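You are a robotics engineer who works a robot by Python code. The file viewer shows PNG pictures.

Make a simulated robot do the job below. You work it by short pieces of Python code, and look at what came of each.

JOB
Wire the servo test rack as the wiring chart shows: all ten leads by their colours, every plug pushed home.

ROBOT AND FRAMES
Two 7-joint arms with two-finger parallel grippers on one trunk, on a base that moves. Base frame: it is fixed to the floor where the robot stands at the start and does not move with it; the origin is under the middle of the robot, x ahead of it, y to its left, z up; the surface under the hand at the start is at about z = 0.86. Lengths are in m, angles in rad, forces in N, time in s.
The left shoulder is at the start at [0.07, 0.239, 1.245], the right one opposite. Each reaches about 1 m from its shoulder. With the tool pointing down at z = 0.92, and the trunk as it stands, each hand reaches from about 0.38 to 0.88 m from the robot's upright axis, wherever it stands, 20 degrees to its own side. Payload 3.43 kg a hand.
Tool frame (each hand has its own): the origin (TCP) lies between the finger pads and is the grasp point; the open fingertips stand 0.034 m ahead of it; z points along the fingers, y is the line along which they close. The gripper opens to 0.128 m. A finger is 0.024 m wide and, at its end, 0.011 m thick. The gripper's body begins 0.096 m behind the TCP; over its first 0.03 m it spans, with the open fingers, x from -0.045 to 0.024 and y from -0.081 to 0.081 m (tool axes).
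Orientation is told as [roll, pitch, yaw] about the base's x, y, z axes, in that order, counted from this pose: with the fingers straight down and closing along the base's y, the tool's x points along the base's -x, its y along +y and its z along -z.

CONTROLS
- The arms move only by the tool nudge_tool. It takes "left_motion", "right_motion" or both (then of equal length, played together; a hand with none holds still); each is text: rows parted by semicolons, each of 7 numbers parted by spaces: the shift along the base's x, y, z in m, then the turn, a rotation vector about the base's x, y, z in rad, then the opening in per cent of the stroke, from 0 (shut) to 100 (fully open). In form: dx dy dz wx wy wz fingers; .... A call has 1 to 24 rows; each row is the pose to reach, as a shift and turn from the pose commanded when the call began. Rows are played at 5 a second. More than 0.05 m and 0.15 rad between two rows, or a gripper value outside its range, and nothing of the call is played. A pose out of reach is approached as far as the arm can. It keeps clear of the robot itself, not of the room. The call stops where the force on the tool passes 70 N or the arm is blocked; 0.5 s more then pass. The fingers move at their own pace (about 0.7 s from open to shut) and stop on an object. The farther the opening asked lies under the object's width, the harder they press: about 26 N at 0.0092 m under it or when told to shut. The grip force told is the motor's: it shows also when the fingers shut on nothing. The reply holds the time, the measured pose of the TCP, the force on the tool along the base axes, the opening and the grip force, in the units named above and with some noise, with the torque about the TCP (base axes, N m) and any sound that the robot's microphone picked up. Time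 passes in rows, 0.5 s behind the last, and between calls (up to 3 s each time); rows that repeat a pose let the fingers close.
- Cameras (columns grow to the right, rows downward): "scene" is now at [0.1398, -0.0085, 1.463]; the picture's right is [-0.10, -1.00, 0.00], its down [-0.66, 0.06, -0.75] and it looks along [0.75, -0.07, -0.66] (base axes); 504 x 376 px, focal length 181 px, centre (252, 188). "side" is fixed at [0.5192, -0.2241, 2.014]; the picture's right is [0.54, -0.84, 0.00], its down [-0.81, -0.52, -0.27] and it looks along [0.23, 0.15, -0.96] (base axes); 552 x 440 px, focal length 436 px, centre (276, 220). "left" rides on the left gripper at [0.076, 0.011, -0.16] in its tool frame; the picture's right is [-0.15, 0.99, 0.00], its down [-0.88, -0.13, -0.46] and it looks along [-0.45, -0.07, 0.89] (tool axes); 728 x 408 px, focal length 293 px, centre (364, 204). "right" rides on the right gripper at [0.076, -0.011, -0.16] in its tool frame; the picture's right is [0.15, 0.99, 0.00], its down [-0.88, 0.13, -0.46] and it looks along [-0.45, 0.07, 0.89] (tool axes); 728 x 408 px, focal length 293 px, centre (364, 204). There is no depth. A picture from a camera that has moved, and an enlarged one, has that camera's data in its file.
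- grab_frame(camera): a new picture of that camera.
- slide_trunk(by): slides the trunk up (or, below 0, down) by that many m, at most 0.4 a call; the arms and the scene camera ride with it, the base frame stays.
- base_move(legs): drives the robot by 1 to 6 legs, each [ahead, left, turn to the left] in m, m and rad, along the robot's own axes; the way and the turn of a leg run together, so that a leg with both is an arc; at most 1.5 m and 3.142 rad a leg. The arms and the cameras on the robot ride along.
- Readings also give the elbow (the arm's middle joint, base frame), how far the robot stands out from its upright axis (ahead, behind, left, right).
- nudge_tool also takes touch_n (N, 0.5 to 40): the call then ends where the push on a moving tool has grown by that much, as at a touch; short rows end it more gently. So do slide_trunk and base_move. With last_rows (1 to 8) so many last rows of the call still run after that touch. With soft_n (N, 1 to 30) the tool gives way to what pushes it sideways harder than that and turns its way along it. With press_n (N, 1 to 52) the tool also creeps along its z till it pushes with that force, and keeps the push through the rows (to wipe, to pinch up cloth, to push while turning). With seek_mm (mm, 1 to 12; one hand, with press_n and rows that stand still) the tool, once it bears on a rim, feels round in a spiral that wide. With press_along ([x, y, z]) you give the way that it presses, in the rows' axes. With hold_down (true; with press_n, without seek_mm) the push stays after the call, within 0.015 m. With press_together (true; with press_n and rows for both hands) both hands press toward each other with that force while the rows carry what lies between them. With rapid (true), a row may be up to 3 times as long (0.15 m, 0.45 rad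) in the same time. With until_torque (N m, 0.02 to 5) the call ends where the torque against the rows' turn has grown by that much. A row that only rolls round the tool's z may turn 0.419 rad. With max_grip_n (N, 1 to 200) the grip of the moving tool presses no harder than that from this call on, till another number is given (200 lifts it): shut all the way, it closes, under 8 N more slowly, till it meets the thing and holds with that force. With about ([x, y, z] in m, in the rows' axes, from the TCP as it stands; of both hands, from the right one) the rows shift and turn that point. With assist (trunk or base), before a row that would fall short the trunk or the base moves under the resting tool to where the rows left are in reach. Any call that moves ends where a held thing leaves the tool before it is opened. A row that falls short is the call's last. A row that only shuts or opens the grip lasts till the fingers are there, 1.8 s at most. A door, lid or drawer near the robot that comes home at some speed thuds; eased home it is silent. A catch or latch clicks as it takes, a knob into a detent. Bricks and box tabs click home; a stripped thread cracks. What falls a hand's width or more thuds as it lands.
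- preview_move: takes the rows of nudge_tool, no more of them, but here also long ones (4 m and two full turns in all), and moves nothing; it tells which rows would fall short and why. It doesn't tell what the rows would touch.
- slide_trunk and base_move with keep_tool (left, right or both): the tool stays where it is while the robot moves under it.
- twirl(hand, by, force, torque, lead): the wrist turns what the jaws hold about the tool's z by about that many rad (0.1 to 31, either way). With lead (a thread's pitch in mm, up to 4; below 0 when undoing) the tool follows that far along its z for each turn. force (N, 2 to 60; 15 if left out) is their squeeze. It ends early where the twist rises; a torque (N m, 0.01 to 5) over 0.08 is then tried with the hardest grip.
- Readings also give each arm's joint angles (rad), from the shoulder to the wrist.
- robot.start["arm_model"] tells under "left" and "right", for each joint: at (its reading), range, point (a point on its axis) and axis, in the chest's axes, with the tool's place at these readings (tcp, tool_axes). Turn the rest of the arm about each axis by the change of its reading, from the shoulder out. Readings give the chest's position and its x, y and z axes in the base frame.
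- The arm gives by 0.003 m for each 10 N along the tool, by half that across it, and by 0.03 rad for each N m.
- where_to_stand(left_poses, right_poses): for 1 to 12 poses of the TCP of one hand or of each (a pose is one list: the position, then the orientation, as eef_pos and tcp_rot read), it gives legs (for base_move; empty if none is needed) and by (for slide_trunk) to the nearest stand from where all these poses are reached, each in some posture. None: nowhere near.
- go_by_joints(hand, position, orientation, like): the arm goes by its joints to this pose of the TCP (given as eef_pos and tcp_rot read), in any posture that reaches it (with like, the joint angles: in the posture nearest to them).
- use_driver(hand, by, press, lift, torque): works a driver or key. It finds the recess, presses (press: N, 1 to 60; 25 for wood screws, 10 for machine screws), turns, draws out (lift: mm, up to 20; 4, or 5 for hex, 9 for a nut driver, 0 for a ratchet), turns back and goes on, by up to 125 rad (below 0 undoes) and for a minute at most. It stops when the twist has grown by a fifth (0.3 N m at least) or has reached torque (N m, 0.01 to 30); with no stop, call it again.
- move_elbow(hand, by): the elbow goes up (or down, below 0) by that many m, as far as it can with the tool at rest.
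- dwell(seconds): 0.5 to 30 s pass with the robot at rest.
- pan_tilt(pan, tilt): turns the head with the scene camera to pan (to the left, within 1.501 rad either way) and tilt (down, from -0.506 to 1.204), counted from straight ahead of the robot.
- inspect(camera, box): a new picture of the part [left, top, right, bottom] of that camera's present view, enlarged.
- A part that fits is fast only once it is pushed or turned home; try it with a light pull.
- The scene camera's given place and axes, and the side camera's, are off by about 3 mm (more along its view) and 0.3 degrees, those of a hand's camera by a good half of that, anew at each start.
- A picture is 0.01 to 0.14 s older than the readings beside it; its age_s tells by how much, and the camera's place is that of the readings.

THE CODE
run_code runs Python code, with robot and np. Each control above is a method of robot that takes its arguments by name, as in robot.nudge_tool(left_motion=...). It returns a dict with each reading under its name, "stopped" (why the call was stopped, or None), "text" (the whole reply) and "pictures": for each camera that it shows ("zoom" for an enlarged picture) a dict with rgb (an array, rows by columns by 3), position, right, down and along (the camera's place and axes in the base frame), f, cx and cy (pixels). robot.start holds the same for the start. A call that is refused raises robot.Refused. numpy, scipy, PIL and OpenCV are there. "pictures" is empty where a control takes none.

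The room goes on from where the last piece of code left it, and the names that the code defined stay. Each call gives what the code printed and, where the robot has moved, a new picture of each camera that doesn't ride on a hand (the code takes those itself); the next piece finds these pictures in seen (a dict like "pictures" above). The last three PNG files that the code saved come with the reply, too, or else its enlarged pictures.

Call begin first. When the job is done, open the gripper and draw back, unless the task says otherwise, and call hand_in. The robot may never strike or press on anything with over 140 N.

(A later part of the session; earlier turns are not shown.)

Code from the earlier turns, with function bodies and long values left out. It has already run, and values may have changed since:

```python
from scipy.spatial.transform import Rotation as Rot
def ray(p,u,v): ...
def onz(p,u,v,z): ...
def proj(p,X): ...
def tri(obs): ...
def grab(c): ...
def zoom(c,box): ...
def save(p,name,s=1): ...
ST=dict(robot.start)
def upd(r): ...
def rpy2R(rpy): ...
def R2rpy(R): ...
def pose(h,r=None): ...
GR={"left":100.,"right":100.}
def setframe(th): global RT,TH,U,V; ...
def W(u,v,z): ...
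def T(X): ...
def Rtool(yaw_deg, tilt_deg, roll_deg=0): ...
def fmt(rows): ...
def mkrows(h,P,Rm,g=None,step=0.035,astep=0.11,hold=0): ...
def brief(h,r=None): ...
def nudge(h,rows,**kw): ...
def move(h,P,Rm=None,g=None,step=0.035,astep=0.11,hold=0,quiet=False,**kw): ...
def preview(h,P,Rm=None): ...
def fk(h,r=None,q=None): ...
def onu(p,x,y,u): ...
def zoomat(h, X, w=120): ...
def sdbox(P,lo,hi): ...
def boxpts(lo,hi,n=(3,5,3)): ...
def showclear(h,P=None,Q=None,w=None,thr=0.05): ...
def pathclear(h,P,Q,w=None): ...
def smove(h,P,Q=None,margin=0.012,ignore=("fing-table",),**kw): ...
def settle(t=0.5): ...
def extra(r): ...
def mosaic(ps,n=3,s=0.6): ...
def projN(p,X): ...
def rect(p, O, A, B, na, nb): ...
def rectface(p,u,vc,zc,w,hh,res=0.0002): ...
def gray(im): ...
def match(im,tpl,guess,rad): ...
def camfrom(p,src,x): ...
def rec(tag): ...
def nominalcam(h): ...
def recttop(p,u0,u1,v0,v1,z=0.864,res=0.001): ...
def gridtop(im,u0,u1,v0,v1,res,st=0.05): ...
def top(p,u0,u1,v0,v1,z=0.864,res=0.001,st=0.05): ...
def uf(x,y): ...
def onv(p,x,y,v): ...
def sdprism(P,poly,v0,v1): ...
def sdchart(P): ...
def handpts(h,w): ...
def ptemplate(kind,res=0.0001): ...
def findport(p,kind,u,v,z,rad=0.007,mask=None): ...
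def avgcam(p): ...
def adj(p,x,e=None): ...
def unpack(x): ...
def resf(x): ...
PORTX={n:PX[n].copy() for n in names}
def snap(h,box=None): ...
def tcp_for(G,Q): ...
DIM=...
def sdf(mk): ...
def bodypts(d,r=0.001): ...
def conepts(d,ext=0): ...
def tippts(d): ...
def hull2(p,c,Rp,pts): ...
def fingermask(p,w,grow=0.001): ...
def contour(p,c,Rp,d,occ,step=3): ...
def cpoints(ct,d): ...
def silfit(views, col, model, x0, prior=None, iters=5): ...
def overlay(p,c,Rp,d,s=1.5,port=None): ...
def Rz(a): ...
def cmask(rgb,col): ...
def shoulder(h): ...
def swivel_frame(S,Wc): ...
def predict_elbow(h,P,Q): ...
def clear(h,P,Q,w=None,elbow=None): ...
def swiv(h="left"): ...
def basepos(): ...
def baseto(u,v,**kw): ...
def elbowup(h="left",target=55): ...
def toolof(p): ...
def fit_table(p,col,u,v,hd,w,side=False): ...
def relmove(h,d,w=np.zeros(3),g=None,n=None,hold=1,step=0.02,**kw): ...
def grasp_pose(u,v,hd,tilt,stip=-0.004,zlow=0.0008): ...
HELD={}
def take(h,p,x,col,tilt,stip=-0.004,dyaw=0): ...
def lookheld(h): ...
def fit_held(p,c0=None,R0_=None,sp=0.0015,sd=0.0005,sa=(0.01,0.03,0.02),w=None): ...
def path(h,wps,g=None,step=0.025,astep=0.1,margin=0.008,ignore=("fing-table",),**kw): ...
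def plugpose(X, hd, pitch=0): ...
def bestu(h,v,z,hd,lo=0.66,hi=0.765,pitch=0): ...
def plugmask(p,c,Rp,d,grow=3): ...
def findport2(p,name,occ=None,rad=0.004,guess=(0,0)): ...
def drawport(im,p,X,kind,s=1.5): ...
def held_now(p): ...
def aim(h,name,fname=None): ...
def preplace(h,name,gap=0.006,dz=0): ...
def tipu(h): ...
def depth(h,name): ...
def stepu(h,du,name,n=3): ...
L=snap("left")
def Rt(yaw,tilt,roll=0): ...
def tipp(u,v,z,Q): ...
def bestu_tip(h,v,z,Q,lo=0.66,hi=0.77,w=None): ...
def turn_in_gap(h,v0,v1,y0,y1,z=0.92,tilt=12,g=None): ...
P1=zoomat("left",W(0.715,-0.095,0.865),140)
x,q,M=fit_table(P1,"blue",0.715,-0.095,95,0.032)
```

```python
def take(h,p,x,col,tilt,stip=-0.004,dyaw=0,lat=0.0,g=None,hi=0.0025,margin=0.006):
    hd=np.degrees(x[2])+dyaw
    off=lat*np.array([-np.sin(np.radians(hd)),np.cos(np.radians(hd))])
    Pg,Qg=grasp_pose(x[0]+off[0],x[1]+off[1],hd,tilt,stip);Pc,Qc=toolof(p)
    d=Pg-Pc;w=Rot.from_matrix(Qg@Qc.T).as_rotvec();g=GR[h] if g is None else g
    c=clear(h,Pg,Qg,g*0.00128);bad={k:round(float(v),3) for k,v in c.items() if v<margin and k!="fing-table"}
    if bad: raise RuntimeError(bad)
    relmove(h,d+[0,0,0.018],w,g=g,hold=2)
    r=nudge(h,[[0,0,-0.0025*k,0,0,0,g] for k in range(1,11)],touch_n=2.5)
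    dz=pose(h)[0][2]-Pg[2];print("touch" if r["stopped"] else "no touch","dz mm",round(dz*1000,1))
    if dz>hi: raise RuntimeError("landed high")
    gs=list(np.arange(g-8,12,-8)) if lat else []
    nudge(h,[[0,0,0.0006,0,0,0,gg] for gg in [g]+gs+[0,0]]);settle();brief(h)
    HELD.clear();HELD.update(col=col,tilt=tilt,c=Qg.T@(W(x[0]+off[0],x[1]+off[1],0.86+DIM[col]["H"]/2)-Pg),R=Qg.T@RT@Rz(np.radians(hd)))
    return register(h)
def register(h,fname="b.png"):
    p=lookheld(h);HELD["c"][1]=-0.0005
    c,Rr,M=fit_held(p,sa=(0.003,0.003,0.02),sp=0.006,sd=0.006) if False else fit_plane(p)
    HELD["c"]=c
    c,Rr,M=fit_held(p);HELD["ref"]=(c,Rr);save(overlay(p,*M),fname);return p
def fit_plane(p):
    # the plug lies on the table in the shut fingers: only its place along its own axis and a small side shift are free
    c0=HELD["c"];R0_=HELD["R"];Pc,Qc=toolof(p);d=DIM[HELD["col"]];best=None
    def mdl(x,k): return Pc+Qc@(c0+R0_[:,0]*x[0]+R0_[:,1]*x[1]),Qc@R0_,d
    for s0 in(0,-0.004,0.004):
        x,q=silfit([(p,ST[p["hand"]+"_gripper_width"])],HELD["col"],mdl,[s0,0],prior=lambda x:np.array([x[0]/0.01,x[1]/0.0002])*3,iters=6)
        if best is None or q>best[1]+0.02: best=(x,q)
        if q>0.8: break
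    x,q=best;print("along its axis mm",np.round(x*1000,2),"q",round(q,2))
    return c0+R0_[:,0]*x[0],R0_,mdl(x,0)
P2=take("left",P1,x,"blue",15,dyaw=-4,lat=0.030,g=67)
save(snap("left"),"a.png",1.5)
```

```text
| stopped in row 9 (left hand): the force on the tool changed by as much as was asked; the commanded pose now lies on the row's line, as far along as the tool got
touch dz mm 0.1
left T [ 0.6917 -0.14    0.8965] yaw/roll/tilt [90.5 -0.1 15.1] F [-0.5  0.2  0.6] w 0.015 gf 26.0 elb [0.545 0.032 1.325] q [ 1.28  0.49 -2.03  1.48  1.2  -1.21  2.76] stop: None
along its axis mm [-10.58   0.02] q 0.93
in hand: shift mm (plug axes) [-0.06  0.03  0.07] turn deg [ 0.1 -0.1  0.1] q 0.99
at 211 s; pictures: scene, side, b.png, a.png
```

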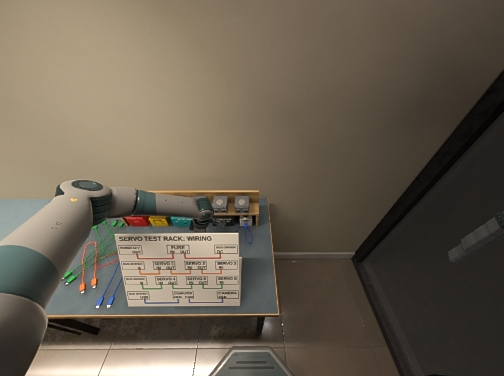

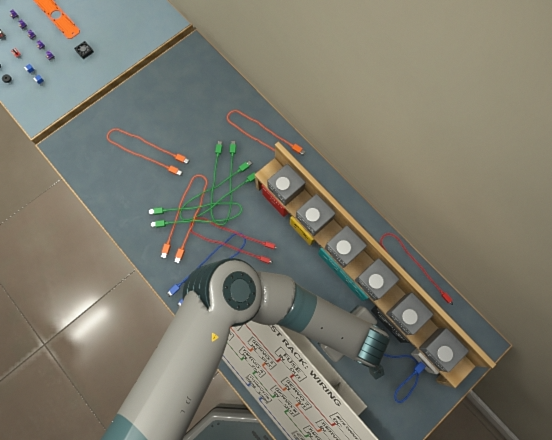

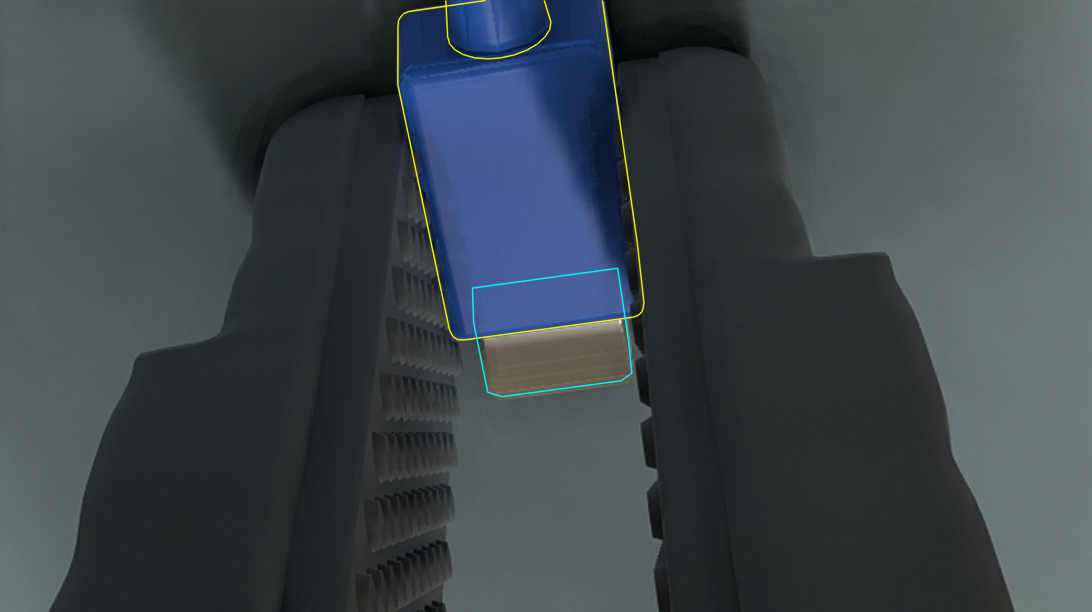

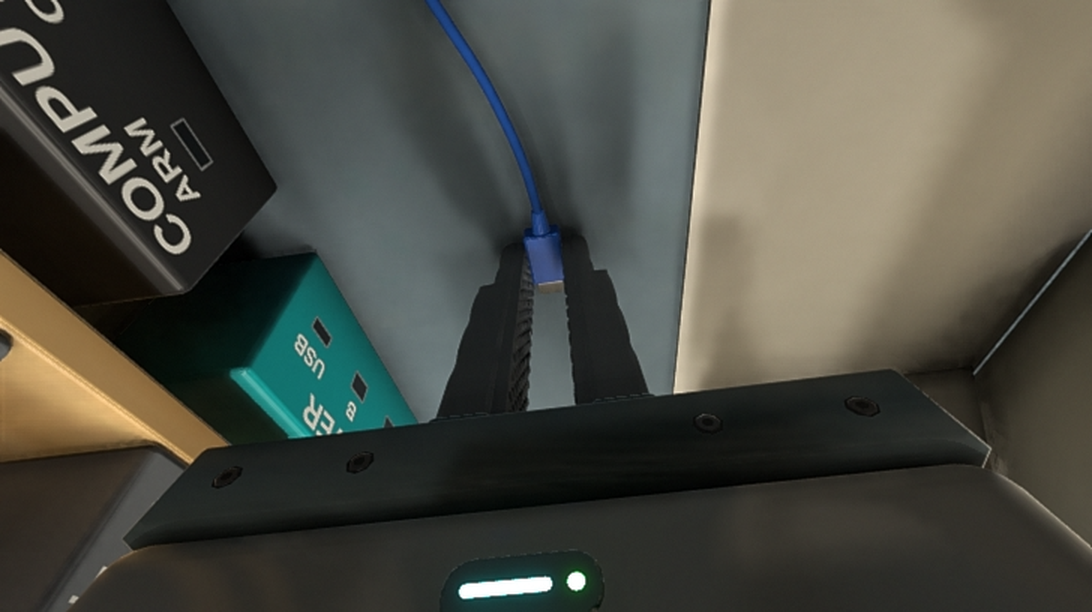

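```python
def regrip(h,stip=-0.004,tilt=None):
    col=HELD["col"];tilt=tilt or HELD["tilt"];P,Q=pose(h);c=T(P+Q@HELD["c"]);a=T(Q@HELD["R"][:,0]);hd=np.degrees(np.arctan2(a[1],a[0]))
    g=(DIM[col]["W"]+0.012)/0.00128
    nudge(h,[[0,0,0,0,0,0,g]]*2+[[0,0,0.01,0,0,0,g],[0,0,0.022,0,0,0,g]]);settle()
    p=zoomat(h,W(*c),130);x,q,M=fit_table(p,col,c[0],c[1],hd,ST[h+"_gripper_width"])
    if q<0.7: save(overlay(p,*M),"a.png");raise RuntimeError("poor fit")
    return take(h,p,x,col,tilt,stip)
def carry_gap(h,v1,hd1=0,z=0.90):
    P,Q=pose(h);c=T(P+Q@HELD["c"]);a=T(Q@HELD["R"][:,0]);hd0=np.degrees(np.arctan2(a[1],a[0]))
    n=max(1,int(np.ceil(abs(hd1-hd0)/15)));wp=[plugpose((c[0],c[1],z),hd0)]
    for k in range(1,n+1):
        v=c[1]+(v1-c[1])*k/n;hd=hd0+(hd1-hd0)*k/n;m_,u=bestu(h,v,z,hd,hi=0.76);wp.append(plugpose((u,v,z),hd))
    return path(h,wp)
def align(h,name,gap=0.006,tol=0.0005,n=4):
    for i in range(n):
        settle();e,Rp,f,tip=aim(h,name,"a.png")
        if f["s"]<18: raise RuntimeError("port not seen")
        # height: mean of what the picture and the map say
        ez=e[2]-0.35*(f["X"]-PORTX[name])[2]
        w=Rot.from_matrix(RT@Rp.T).as_rotvec()
        if max(abs(e[1]-YB),abs(ez))<tol and np.linalg.norm(w)<0.017: return e
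        if np.linalg.norm(w)<0.012: w=np.zeros(3)
        P,Q=pose(h);d=W(min(e[0]-gap,0.003),e[1]-YB,ez)-np.cross(w,tip-P)
        relmove(h,d,w)
    return e
YB=-0.0002
P2=regrip("left")
carry_gap("left",-0.262)
path("left",[preplace("left","CAM",0.007)]);showclear("left")
e=align("left","CAM")
```

```text
plug on table u,v,hd [ 0.6939 -0.1393] 96.9 q 0.93
  | stopped in row 10 (left hand): the force on the tool changed by as much as was asked; the commanded pose now lies on the row's line, as far along as the tool got
touch dz mm -0.4
left T [ 0.6947 -0.1496  0.8968] yaw/roll/tilt [96.8 -0.5 14.8] F [ 0.6  0.3 -0.2] w 0.015 gf 25.7 elb [0.545 0.02  1.318] q [ 1.26  0.47 -2.    1.44  1.23 -1.23  2.84] stop: None
along its axis mm [0.59 0.06] q 1.0
in hand: shift mm (plug axes) [ 0.    0.09 -0.  ] turn deg [-0.  -0.1  0.1] q 1.0
left T [ 0.74   -0.2621  0.9312] yaw/roll/tilt [-0.1  0.  15.1] F [ 0.1 -0.3  0.3] w 0.0151 gf 25.5 elb [ 0.575 -0.017  1.375] q [ 1.42  0.36 -2.19  1.55  1.07 -0.86  1.51] stop: None
left T [ 0.753  -0.2621  0.9219] yaw/roll/tilt [-0.1  0.  15. ] F [-0.   0.9 -0.3] w 0.0151 gf 26.2 elb [ 0.572 -0.02   1.361] q [ 1.4   0.35 -2.16  1.5   1.09 -0.86  1.45] stop: None
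  clear: {'fing-rack': 0.02, 'fing-table': 0.026, 'body-rack': 0.021, 'cam-chart': 0.04, 'wrist-chart': 0.047}
in hand: shift mm (plug axes) [ 0.04  0.03 -0.  ] turn deg [-0.1  0.2  0.2] q 1.0
CAM port-tip mm [ 6.97 -0.32 -1.12] seen vs map [ 0.1 -0.2] score 75 yaw/pitch/roll [ 0.   0.4 -0. ]
in hand: shift mm (plug axes) [0.02 0.09 0.02] turn deg [-0.1  0.2  0.3] q 1.0
CAM port-tip mm [5.58 0.57 0.34] seen vs map [ 0.4 -0.8] score 67 yaw/pitch/roll [ 0.2  0.4 -0.1]
in hand: shift mm (plug axes) [0.03 0.04 0.01] turn deg [-0.1  0.2  0.2] q 1.0
CAM port-tip mm [ 5.65 -0.36  0.11] seen vs map [-0.4 -0.1] score 76 yaw/pitch/roll [-0.   0.3 -0.1]
at 227 s; pictures: scene, side, b.png, a.png
```

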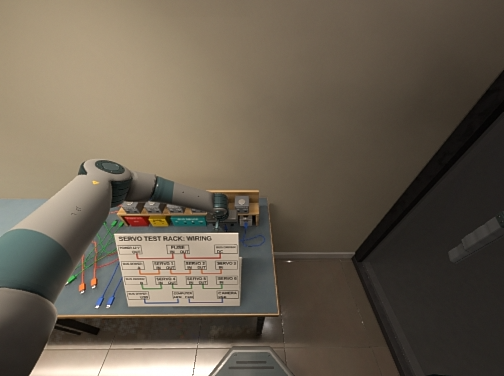

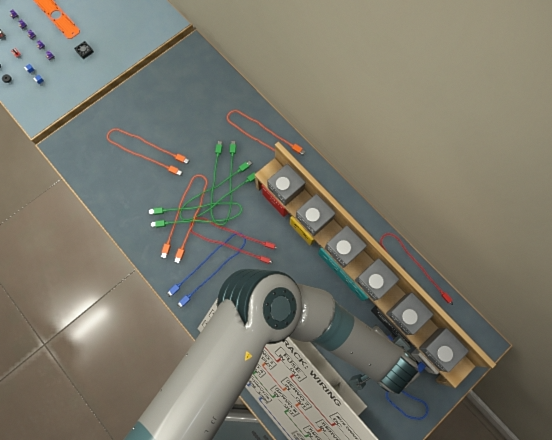

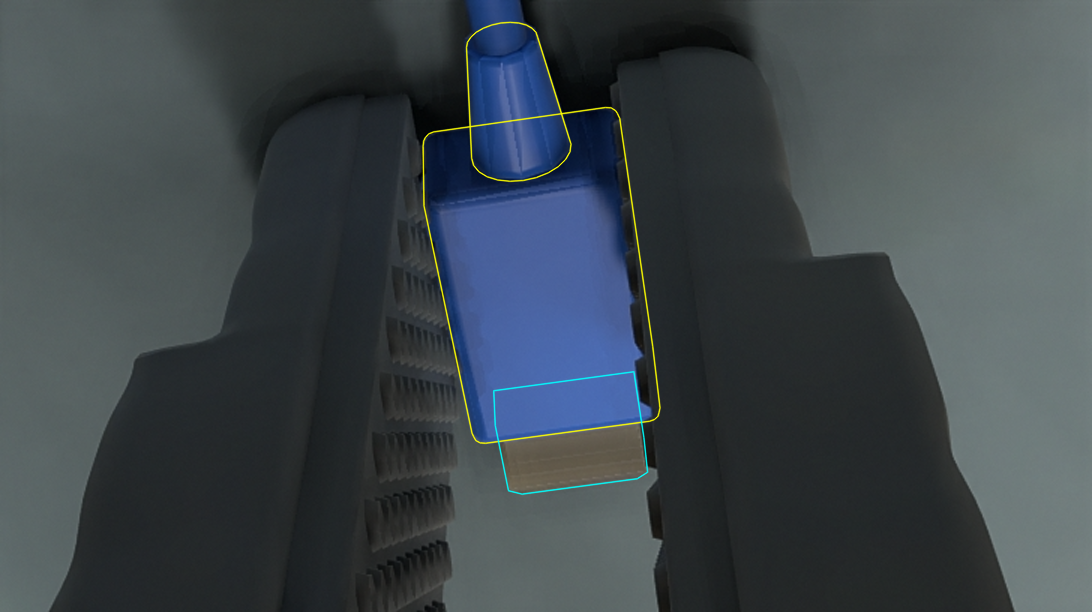

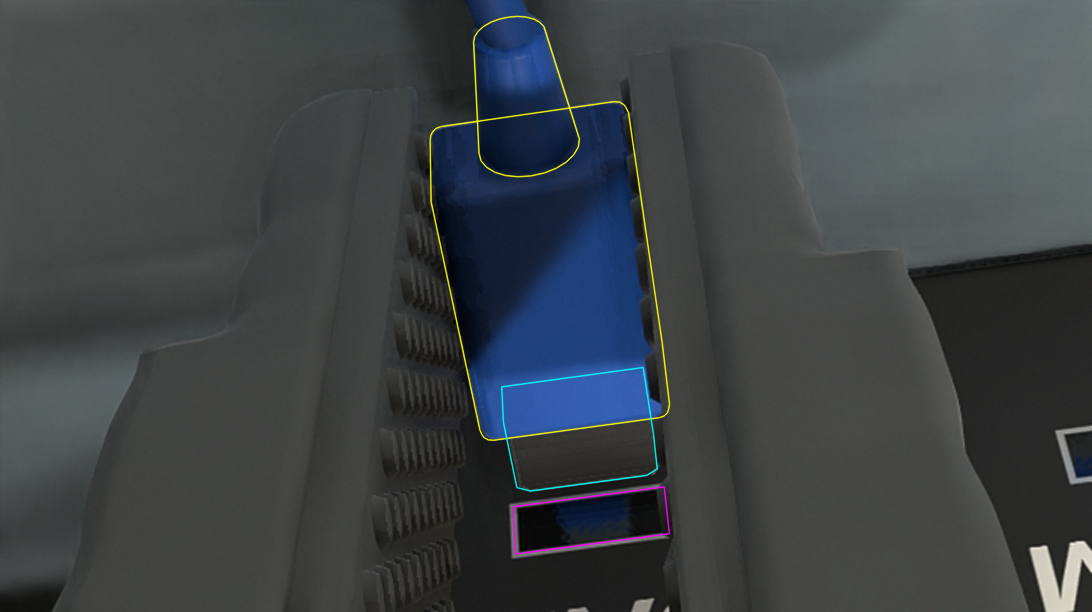

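```python
DONE={"CUSB":"blue"}
def insert(h,name,fmax=17):
    g=GR[h];d0=depth(h,name)
    n=int((3.5-d0)/1.5)+2
    r=nudge(h,[list(W(0.0015*k,0,0))+[0,0,0,g] for k in range(1,n+1)],touch_n=6);print("first stop: depth",depth(h,name),"F",np.round(T(ST[h+"_wrist_force"]),1))
    snapd="snap" in r["text"] or "click" in r["text"]
    for i in range(14):
        if snapd: break
        r,F=stepu(h,0.0015,name)
        snapd="snap" in r["text"] or "click" in r["text"]
        if F[0]<-fmax or (F[0]<-9 and depth(h,name)<1.2 and not snapd): break
    if not snapd: print("NO SNAP");return False
    for i in range(4):
        r,F=stepu(h,0.0012,name)
        if F[0]<-10.5: break
    return True
def pull_release(h,name,og=None):
    d1=depth(h,name)
    for i in range(9):
        F=T(ST[h+"_wrist_force"])
        du=-0.003 if F[0]<-6 else -0.0012
        r,F=stepu(h,du,name)
        if F[0]>1.5: break
    d2=depth(h,name);stepu(h,0.001,name)
    ok=d1-d2<2.0
    print("pull test",d1,d2,ok)
    if not ok: return False
    og=og or (DIM[HELD["col"]]["W"]+0.007)/0.00128
    nudge(h,[[0,0,0,0,0,0,og]]*3)
    relmove(h,W(-0.010,0,0.034));settle()
    DONE[name]=HELD["col"];p=zoomat(h,PORTX[name]-0.012*U,130);d=DIM[HELD["col"]]
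    save(overlay(p,PORTX[name]-(d["L"]/2-0.00025)*U,RT,d),"b.png");return True
if insert("left","CAM"): pull_release("left","CAM")
else: aim("left","CAM","b.png")
save(snap("left"),"c.png",1.5)
```

```text
| stopped in row 8 (left hand): the force on the tool changed by as much as was asked; the commanded pose now lies on the row's line, as far along as the tool got
first stop: depth 3.7 F [-0.8  0.1 -0.8]
  du 0.0015 depth 3.5 F [-2.6 -0.3 -3.1]
  du 0.0015 depth 3.7 F [-6.   0.6 -2. ]
  du 0.0015 depth 5.6 F [-6.9  0.3  0.1]
  du 0.0015 depth 4.7 F [-8.5  0.6  1.3]
  | heard: snap
  du 0.0015 depth 6.8 F [-7.3  0.8  1.5]
  du 0.0012 depth 8.2 F [-8.2  1.1 -0.7]
  du 0.0012 depth 9.6 F [-8.7  1.5  1. ]
  du 0.0012 depth 9.7 F [-11.5   1.3   1.1]
  du -0.003 depth 9.7 F [-6.3  1.6 -0.1]
  du -0.003 depth 9.6 F [-1.6  1.1 -1.1]
  du -0.0012 depth 9.6 F [ 4.6 -0.9 -3.6]
  du 0.001 depth 9.7 F [ 2.3 -1.  -3.6]
pull test 9.7 9.6 True
at 241 s; pictures: scene, side, b.png, c.png
```

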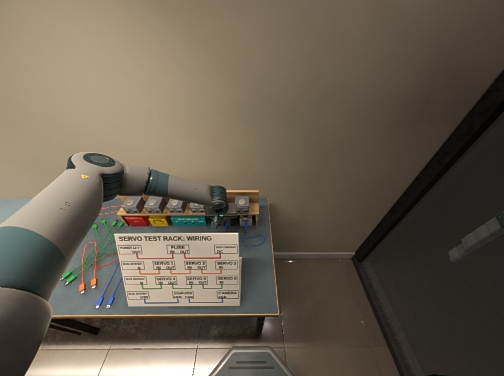

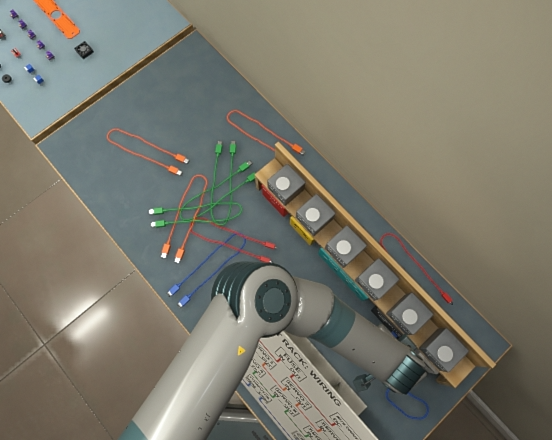

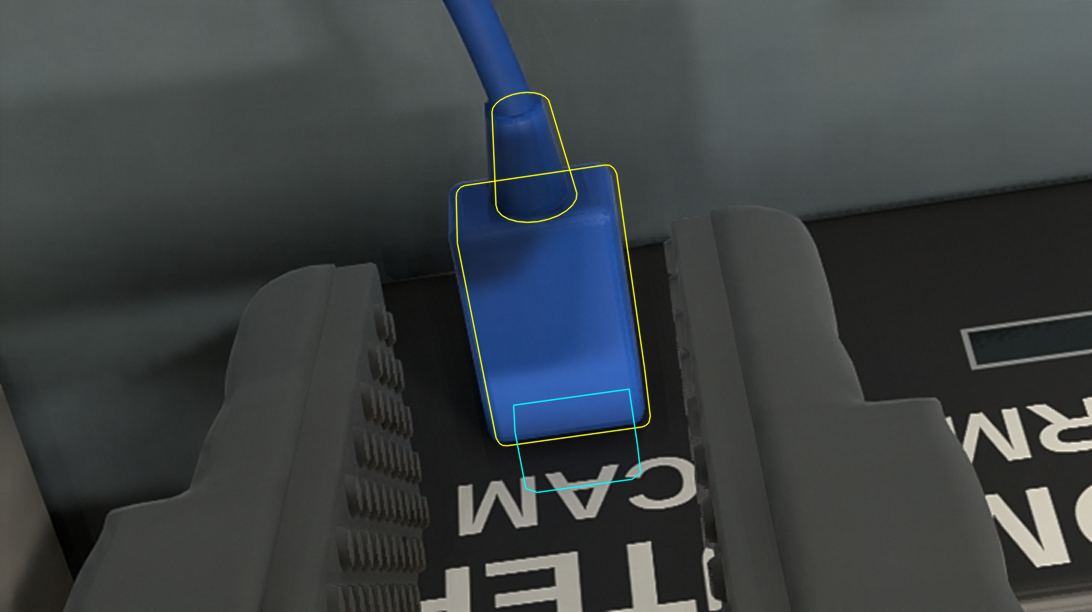

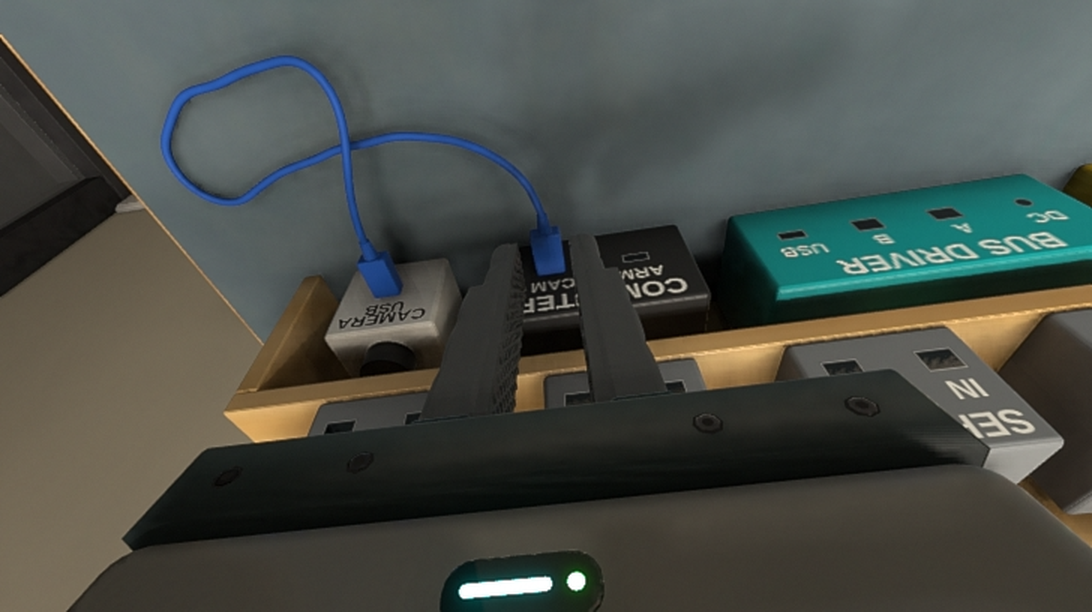

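```python
def leave_gap(h,z=1.20):
    P,Q=pose(h);t=T(P);a=T(-Q[:,0]);hd=np.degrees(np.arctan2(a[1],a[0]))
    Q2=Rt(hd,6)
    path(h,[(W(min(t[0],0.75),t[1],max(t[2],0.96)),Rt(hd,10)),(W(0.745,t[1],max(t[2],1.04)),Q2),(W(0.745,t[1],z),Q2)])
leave_gap("left")
baseto(0.10,-0.15)
smove("left",W(0.66,0.30,1.18),Rt(0,10),g=80);elbowup()
smove("left",W(0.60,0.27,0.95),Rt(0,35));settle();showclear("left")
L=snap("left");save(np.ascontiguousarray(L["rgb"][::-1,::-1]),"a.png",1.5)
save(np.ascontiguousarray(zoomat("left",W(0.655,0.205,0.862),122)["rgb"][::-1,::-1]),"b.png",1.5)
save(np.ascontiguousarray(zoomat("left",W(0.625,0.31,0.862),150)["rgb"][::-1,::-1]),"c.png",1.5)
```

```text
left T [ 0.7449 -0.2616  1.1993] yaw/roll/tilt [-0.2  0.1  6.3] F [-0.1  0.1  0.3] w 0.023 gf 0.0 elb [0.558 0.023 1.535] q [ 1.82  0.47 -1.97  1.71  1.65 -1.22  1.2 ] stop: None
base (array([ 0.0961, -0.1507]), np.float64(-0.0034739659408789536)) None
left T [0.659  0.2993 1.1795] yaw/roll/tilt [ 0.3 -0.1 10. ] F [-0.  -0.3 -0.3] w 0.1026 gf 0.1 elb [0.341 0.482 1.49 ] q [ 1.91  1.22 -2.1   1.94  1.49 -1.2   0.73] stop: None
  | left hand out of reach, approached as far as the arm can: row 1
  | left hand out of reach, approached as far as the arm can: row 1
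swivel 63.9 [ 2.21  1.1  -2.54  1.94  1.58 -0.99  0.74]
left T [0.599  0.2683 0.9501] yaw/roll/tilt [-0.1  0.3 35. ] F [-1.   0.2 -0.6] w 0.1026 gf 0.0 elb [0.322 0.485 1.368] q [ 1.19  1.23 -2.08  2.06  0.12 -0.79  1.65] stop: None
  clear: {}
at 254 s; pictures: scene, side, a.png, b.png, c.png
```

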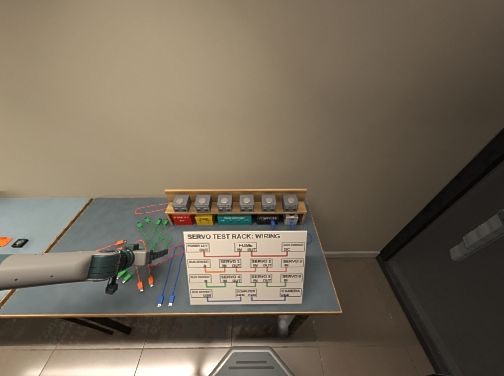

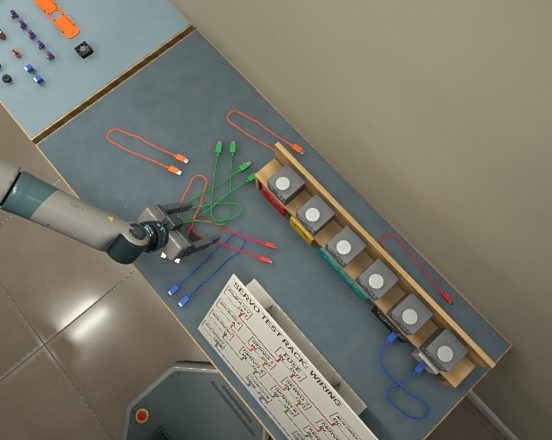

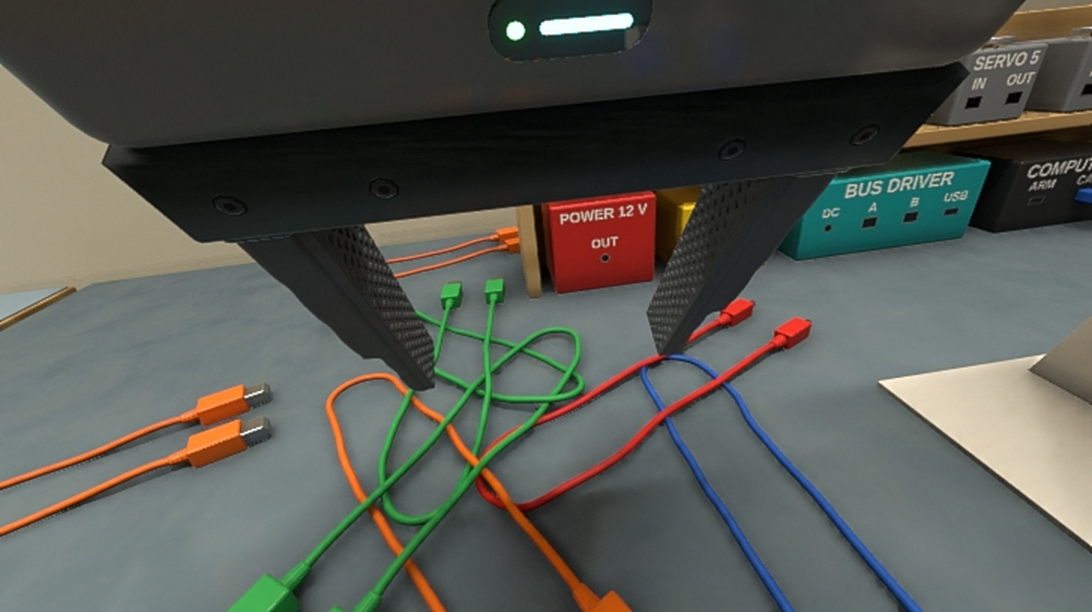

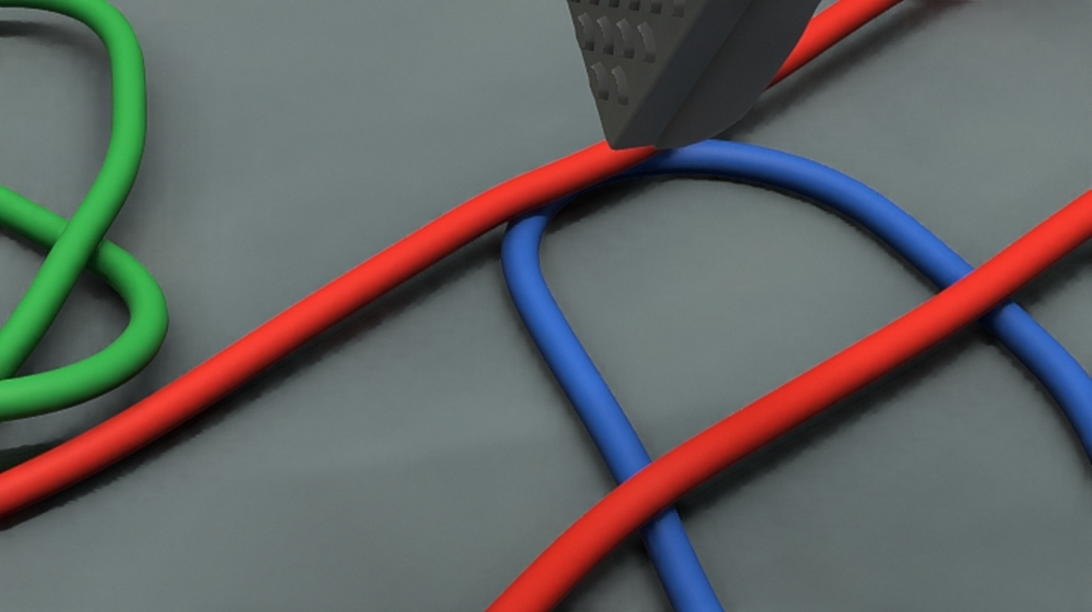

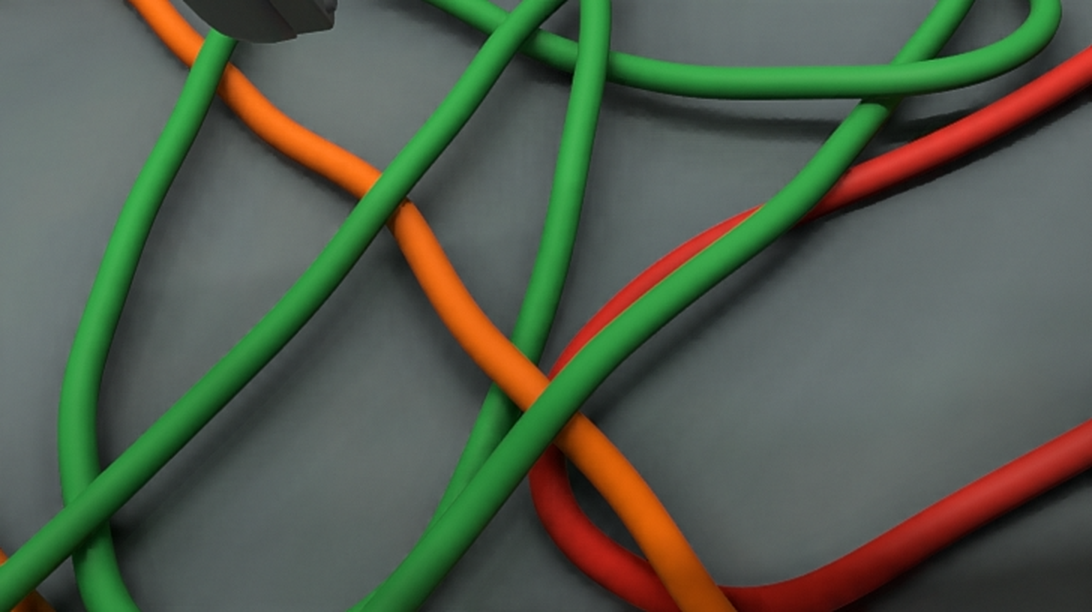

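```python
def hover(h,u,v,hd,tilt,col,dz=0.035,g=None,go=True,lat=0.0,dyaw=0):
    g=g or (DIM[col]["W"]+0.016)/0.00128
    hh=hd+dyaw;off=lat*np.array([-np.sin(np.radians(hh)),np.cos(np.radians(hh))])
    Pg,Qg=grasp_pose(u+off[0],v+off[1],hh,tilt)
    path(h,[(Pg+[0,0,dz],Qg)],g=g,margin=0.006);settle()
    p=zoomat(h,W(u,v,0.866),140);x,q,M=fit_table(p,col,u,v,hd,ST[h+"_gripper_width"]);save(overlay(p,*M),"a.png")
    if q<0.7: raise RuntimeError("poor fit")
    return p,x
smove("left",W(0.66,0.24,0.99),Rt(-20,15),g=25);elbowup()
smove("left",W(0.675,0.16,0.96),Rt(-62,15))
p,x=hover("left",0.679,0.098,-62,15,"red");showclear("left")
P2=take("left",p,x,"red",15)
```

```text
left T [0.6597 0.2418 0.9902] yaw/roll/tilt [-20.    0.   15.1] F [ 1.   0.1 -0.2] w 0.0321 gf 0.1 elb [0.396 0.454 1.408] q [ 1.49  1.08 -2.12  1.86  1.14 -0.77  0.65] stop: None
swivel 56.4 [ 1.65  1.01 -2.36  1.86  1.14 -0.66  0.73]
left T [0.6744 0.1598 0.9621] yaw/roll/tilt [-62.3   0.   14.8] F [-0.1  0.2 -0.5] w 0.0321 gf 0.2 elb [0.455 0.409 1.396] q [ 1.47  0.9  -2.14  1.73  1.44 -0.68 -0.22] stop: None
left T [0.6736 0.1107 0.9317] yaw/roll/tilt [-61.7  -0.5  15.2] F [ 0.1  0.  -0.2] w 0.0278 gf 0.0 elb [0.484 0.376 1.373] q [ 1.4   0.79 -2.14  1.7   1.34 -0.64 -0.06] stop: None
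plug on table u,v,hd [0.678  0.0972] -62.4 q 0.95
  clear: {'fing-chart': 0.044, 'fing-table': 0.035, 'body-chart': 0.023, 'body-rack': 0.048, 'wrist-chart': 0.039}
  | stopped in row 10 (left hand): the force on the tool changed by as much as was asked; the commanded pose now lies on the row's line, as far along as the tool got
touch dz mm -0.2
left T [0.6707 0.1098 0.8965] yaw/roll/tilt [-62.4   0.2  15. ] F [-0.1 -0.8  1.3] w 0.011 gf 27.0 elb [0.487 0.365 1.35 ] q [ 1.33  0.76 -2.14  1.64  1.29 -0.61 -0.05] stop: None
along its axis mm [1.06 0.15] q 0.98
in hand: shift mm (plug axes) [-0.11  0.2  -0.02] turn deg [-0.  -1.4  0.1] q 0.98
at 265 s; pictures: scene, side, a.png, b.png
```

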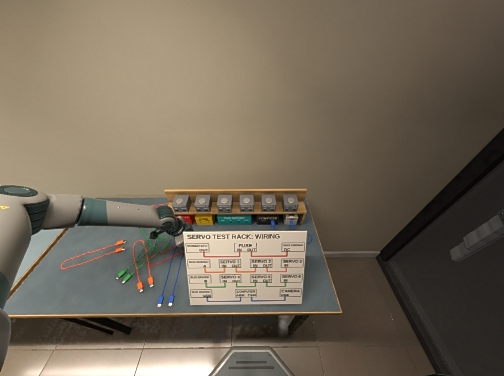

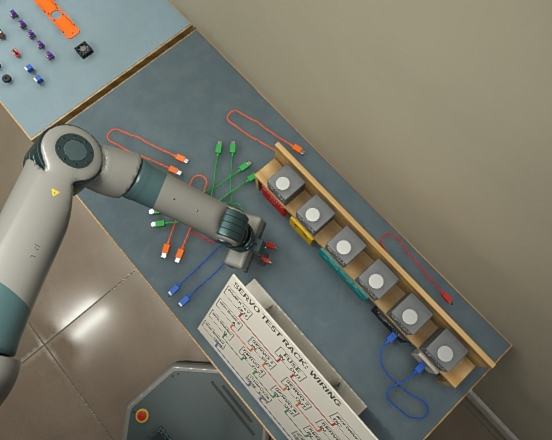

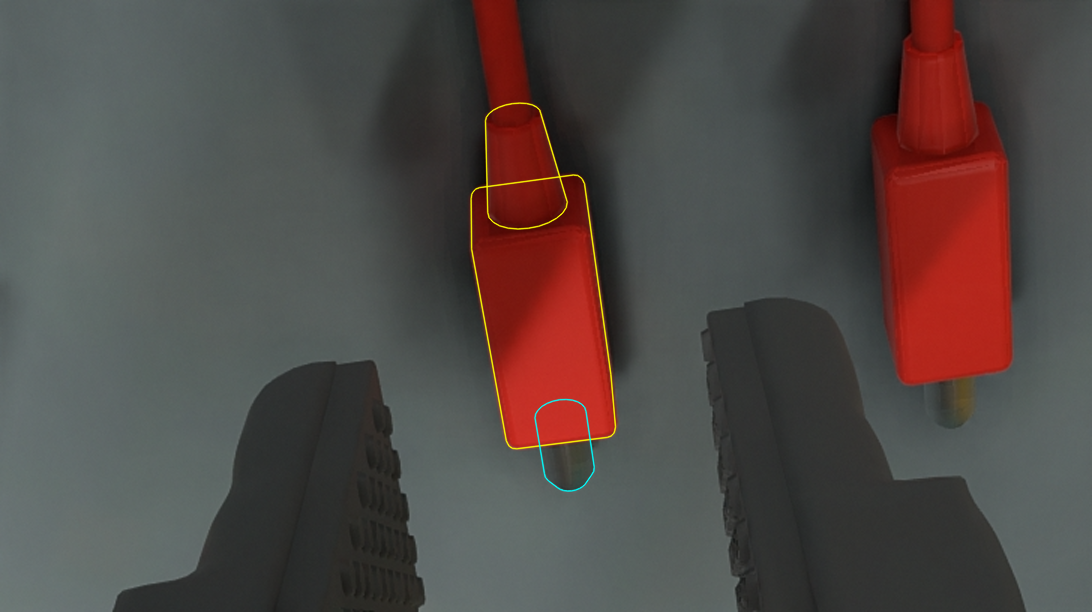

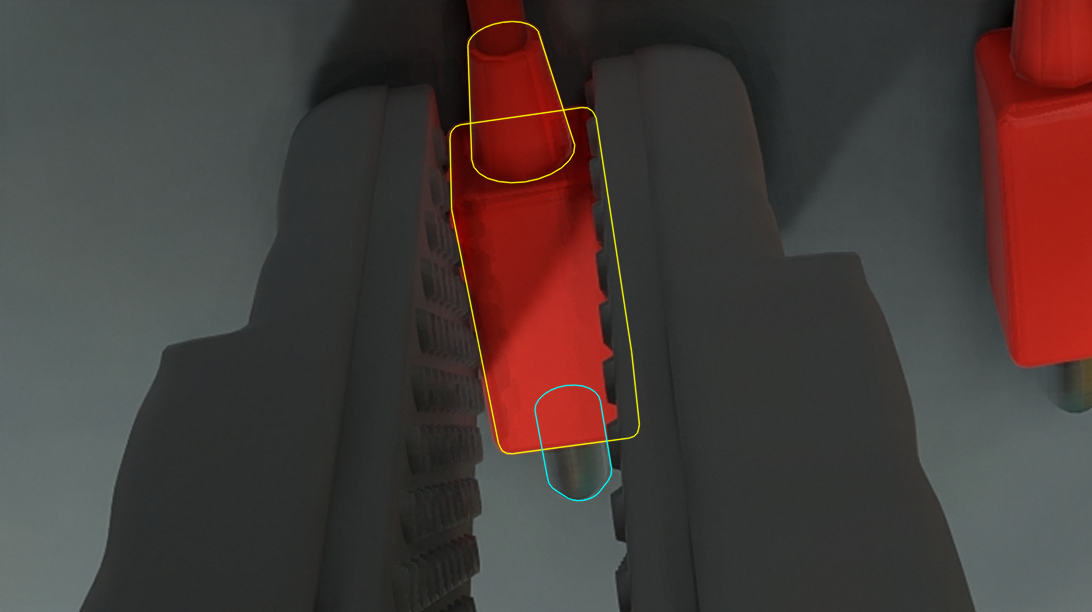

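```python
def sideview(name="c.png",u0=0.40,u1=1.02,v0=-0.30,v1=0.75):
    s=snap("side");xy=projN(s,np.array([W(u,v,0.86) for u in(u0,u1) for v in(v0,v1)]))
    lo=np.maximum(xy.min(0),0);hi=np.minimum(xy.max(0),[552,440])
    z=zoom("side",[lo[0],lo[1],hi[0],hi[1]]);res=max(0.0006,(v1-v0)/1250)
    save(top(z,u0,u1,v0,v1,0.864,res),name);return z
def sceneview(name="c.png",u0=0.40,u1=1.02,v0=-0.30,v1=0.75):
    s=snap("scene");xy=projN(s,np.array([W(u,v,0.86) for u in(u0,u1) for v in(v0,v1)]))
    lo=np.maximum(xy.min(0),0);hi=np.minimum(xy.max(0),[504,376])
    z=zoom("scene",[lo[0],lo[1],hi[0],hi[1]]);res=max(0.0006,(v1-v0)/1250)
    save(top(z,u0,u1,v0,v1,0.864,res),name);return z
path("left",[plugpose((0.68,0.095,0.885),-62),plugpose((0.692,0.03,0.885),-75),plugpose((0.692,-0.16,0.885),-75)],step=0.015);settle();showclear("left");print(swiv())
sideview("a.png");sceneview("b.png");save(snap("left"),"c.png",1.2)
```

```text
left T [ 0.6899 -0.148   0.9152] yaw/roll/tilt [-74.9  -0.1  14.9] F [ 0.4 -0.2  0.3] w 0.0109 gf 26.1 elb [0.574 0.182 1.331] q [ 1.34  0.28 -2.07  1.49  1.34 -0.74  0.04] stop: None
  clear: {'fing-chart': 0.049, 'fing-table': 0.019, 'body-chart': 0.037, 'body-rack': 0.025, 'wrist-chart': 0.029, 'fore-chart': 0.033}
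71.1
at 271 s; pictures: scene, side, a.png, b.png, c.png
```

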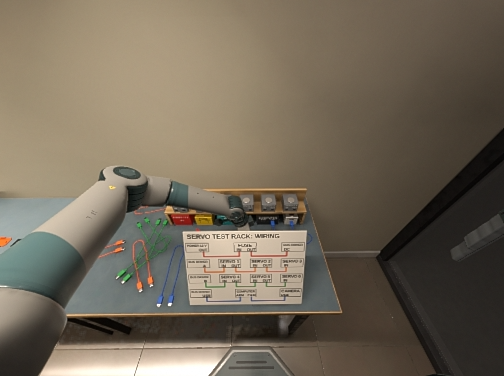

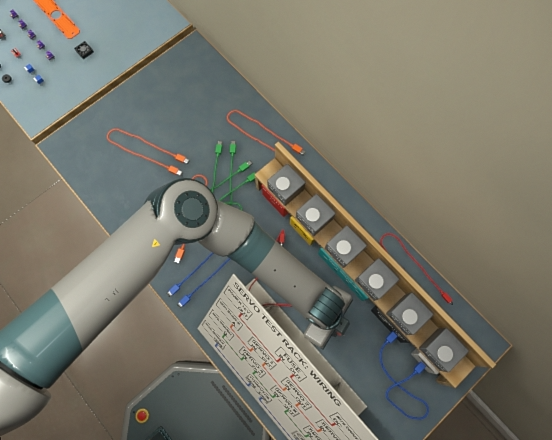

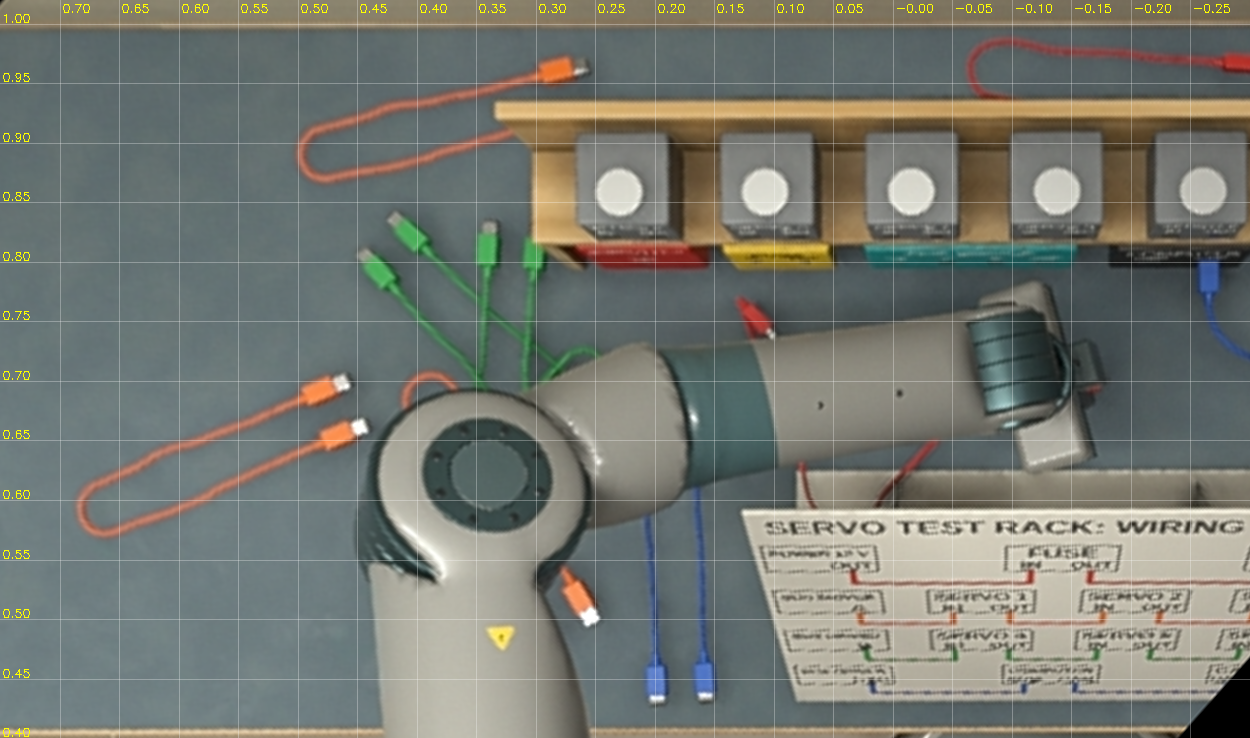

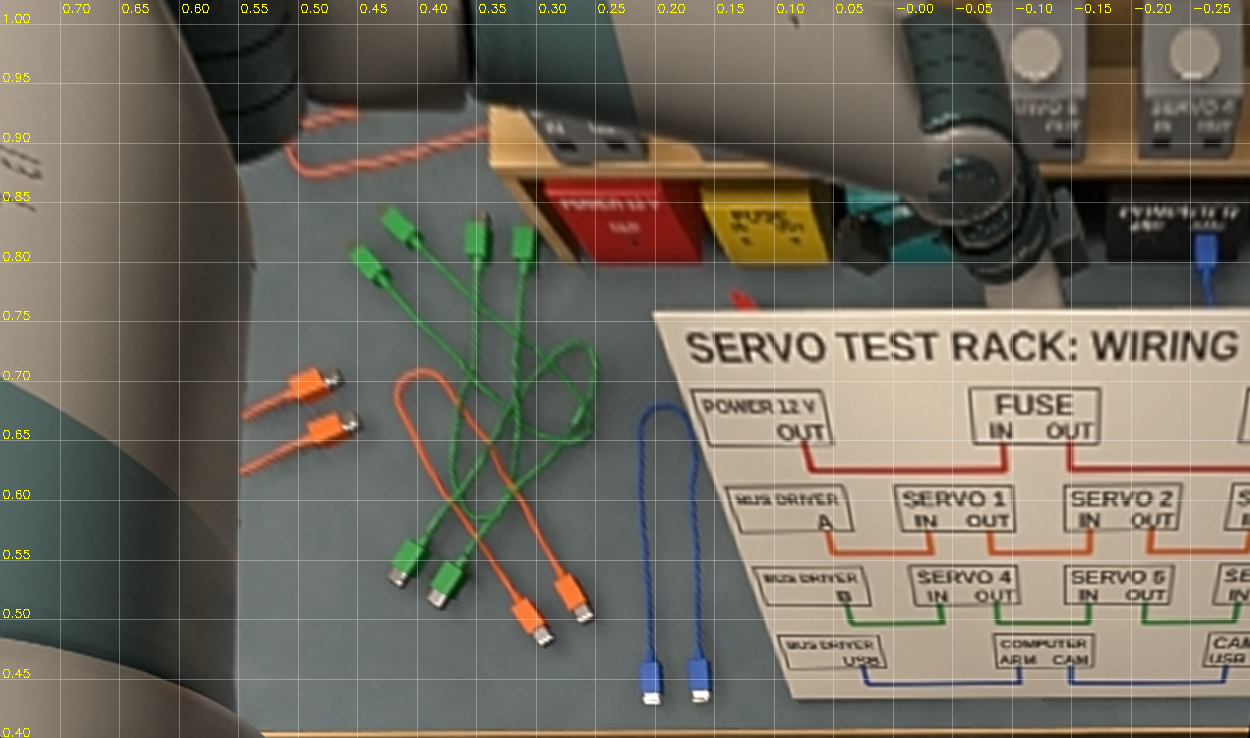

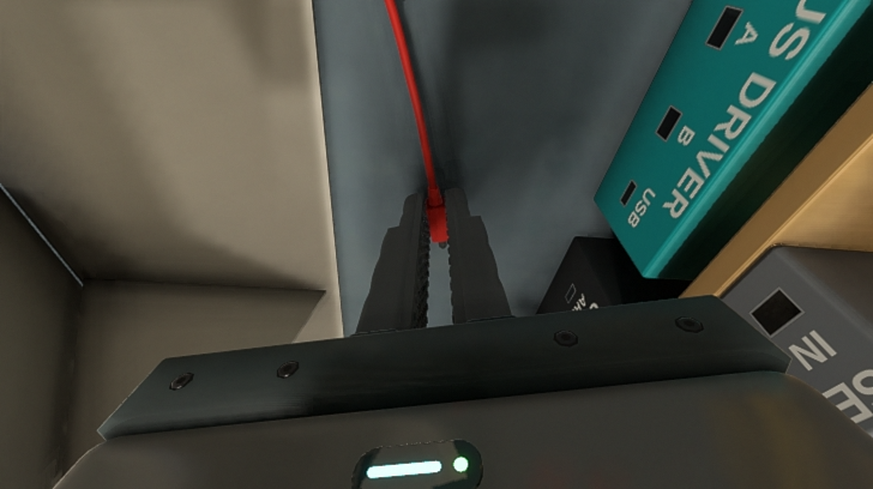

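```python
elbowup()
carry_gap("left",0.0,0,z=0.905)
path("left",[plugpose((0.755,0.107,0.905),0),preplace("left","FIN",0.007)]);showclear("left")
e=align("left","FIN")
save(snap("left"),"c.png",1.5)
```

```text
swivel 56.4 [ 1.46  0.19 -2.3   1.49  1.47 -0.56  0.09]
left T [ 0.7412 -0.0018  0.9369] yaw/roll/tilt [-0.3  0.2 15. ] F [ 0.8  0.  -0.4] w 0.011 gf 26.3 elb [0.551 0.257 1.349] q [ 1.35  0.47 -2.03  1.59  1.03 -0.96  1.4 ] stop: None
left T [0.7495 0.1091 0.9199] yaw/roll/tilt [ 0.3  0.1 15.3] F [ 0.3 -0.2  0. ] w 0.011 gf 25.9 elb [0.52  0.323 1.35 ] q [ 1.35  0.64 -2.07  1.56  1.05 -0.84  1.23] stop: None
  clear: {'fing-rack': 0.023, 'fing-table': 0.024, 'body-rack': 0.025, 'cam-chart': 0.046, 'wrist-chart': 0.046}
in hand: shift mm (plug axes) [-0.17  0.2  -0.19] turn deg [-0.   0.3 -0.1] q 0.92
FIN port-tip mm [ 8.69 -1.57  0.12] seen vs map [-0.2 -1.4] score 78 yaw/pitch/roll [-0.   1.5  0.2]
in hand: shift mm (plug axes) [-0.1   0.2  -0.11] turn deg [-0.   0.1 -0.1] q 0.92
FIN port-tip mm [ 6.33  0.31 -0.81] seen vs map [-0.6 -0. ] score 56 yaw/pitch/roll [ 0.  -0.2 -0.4]
in hand: shift mm (plug axes) [-0.08  0.11 -0.11] turn deg [ 0.   0.3 -0.3] q 1.0
FIN port-tip mm [5.16 0.27 0.21] seen vs map [-0.8 -0.2] score 54 yaw/pitch/roll [-0.2 -0.  -0.4]
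at 280 s; pictures: scene, side, a.png, c.png
```

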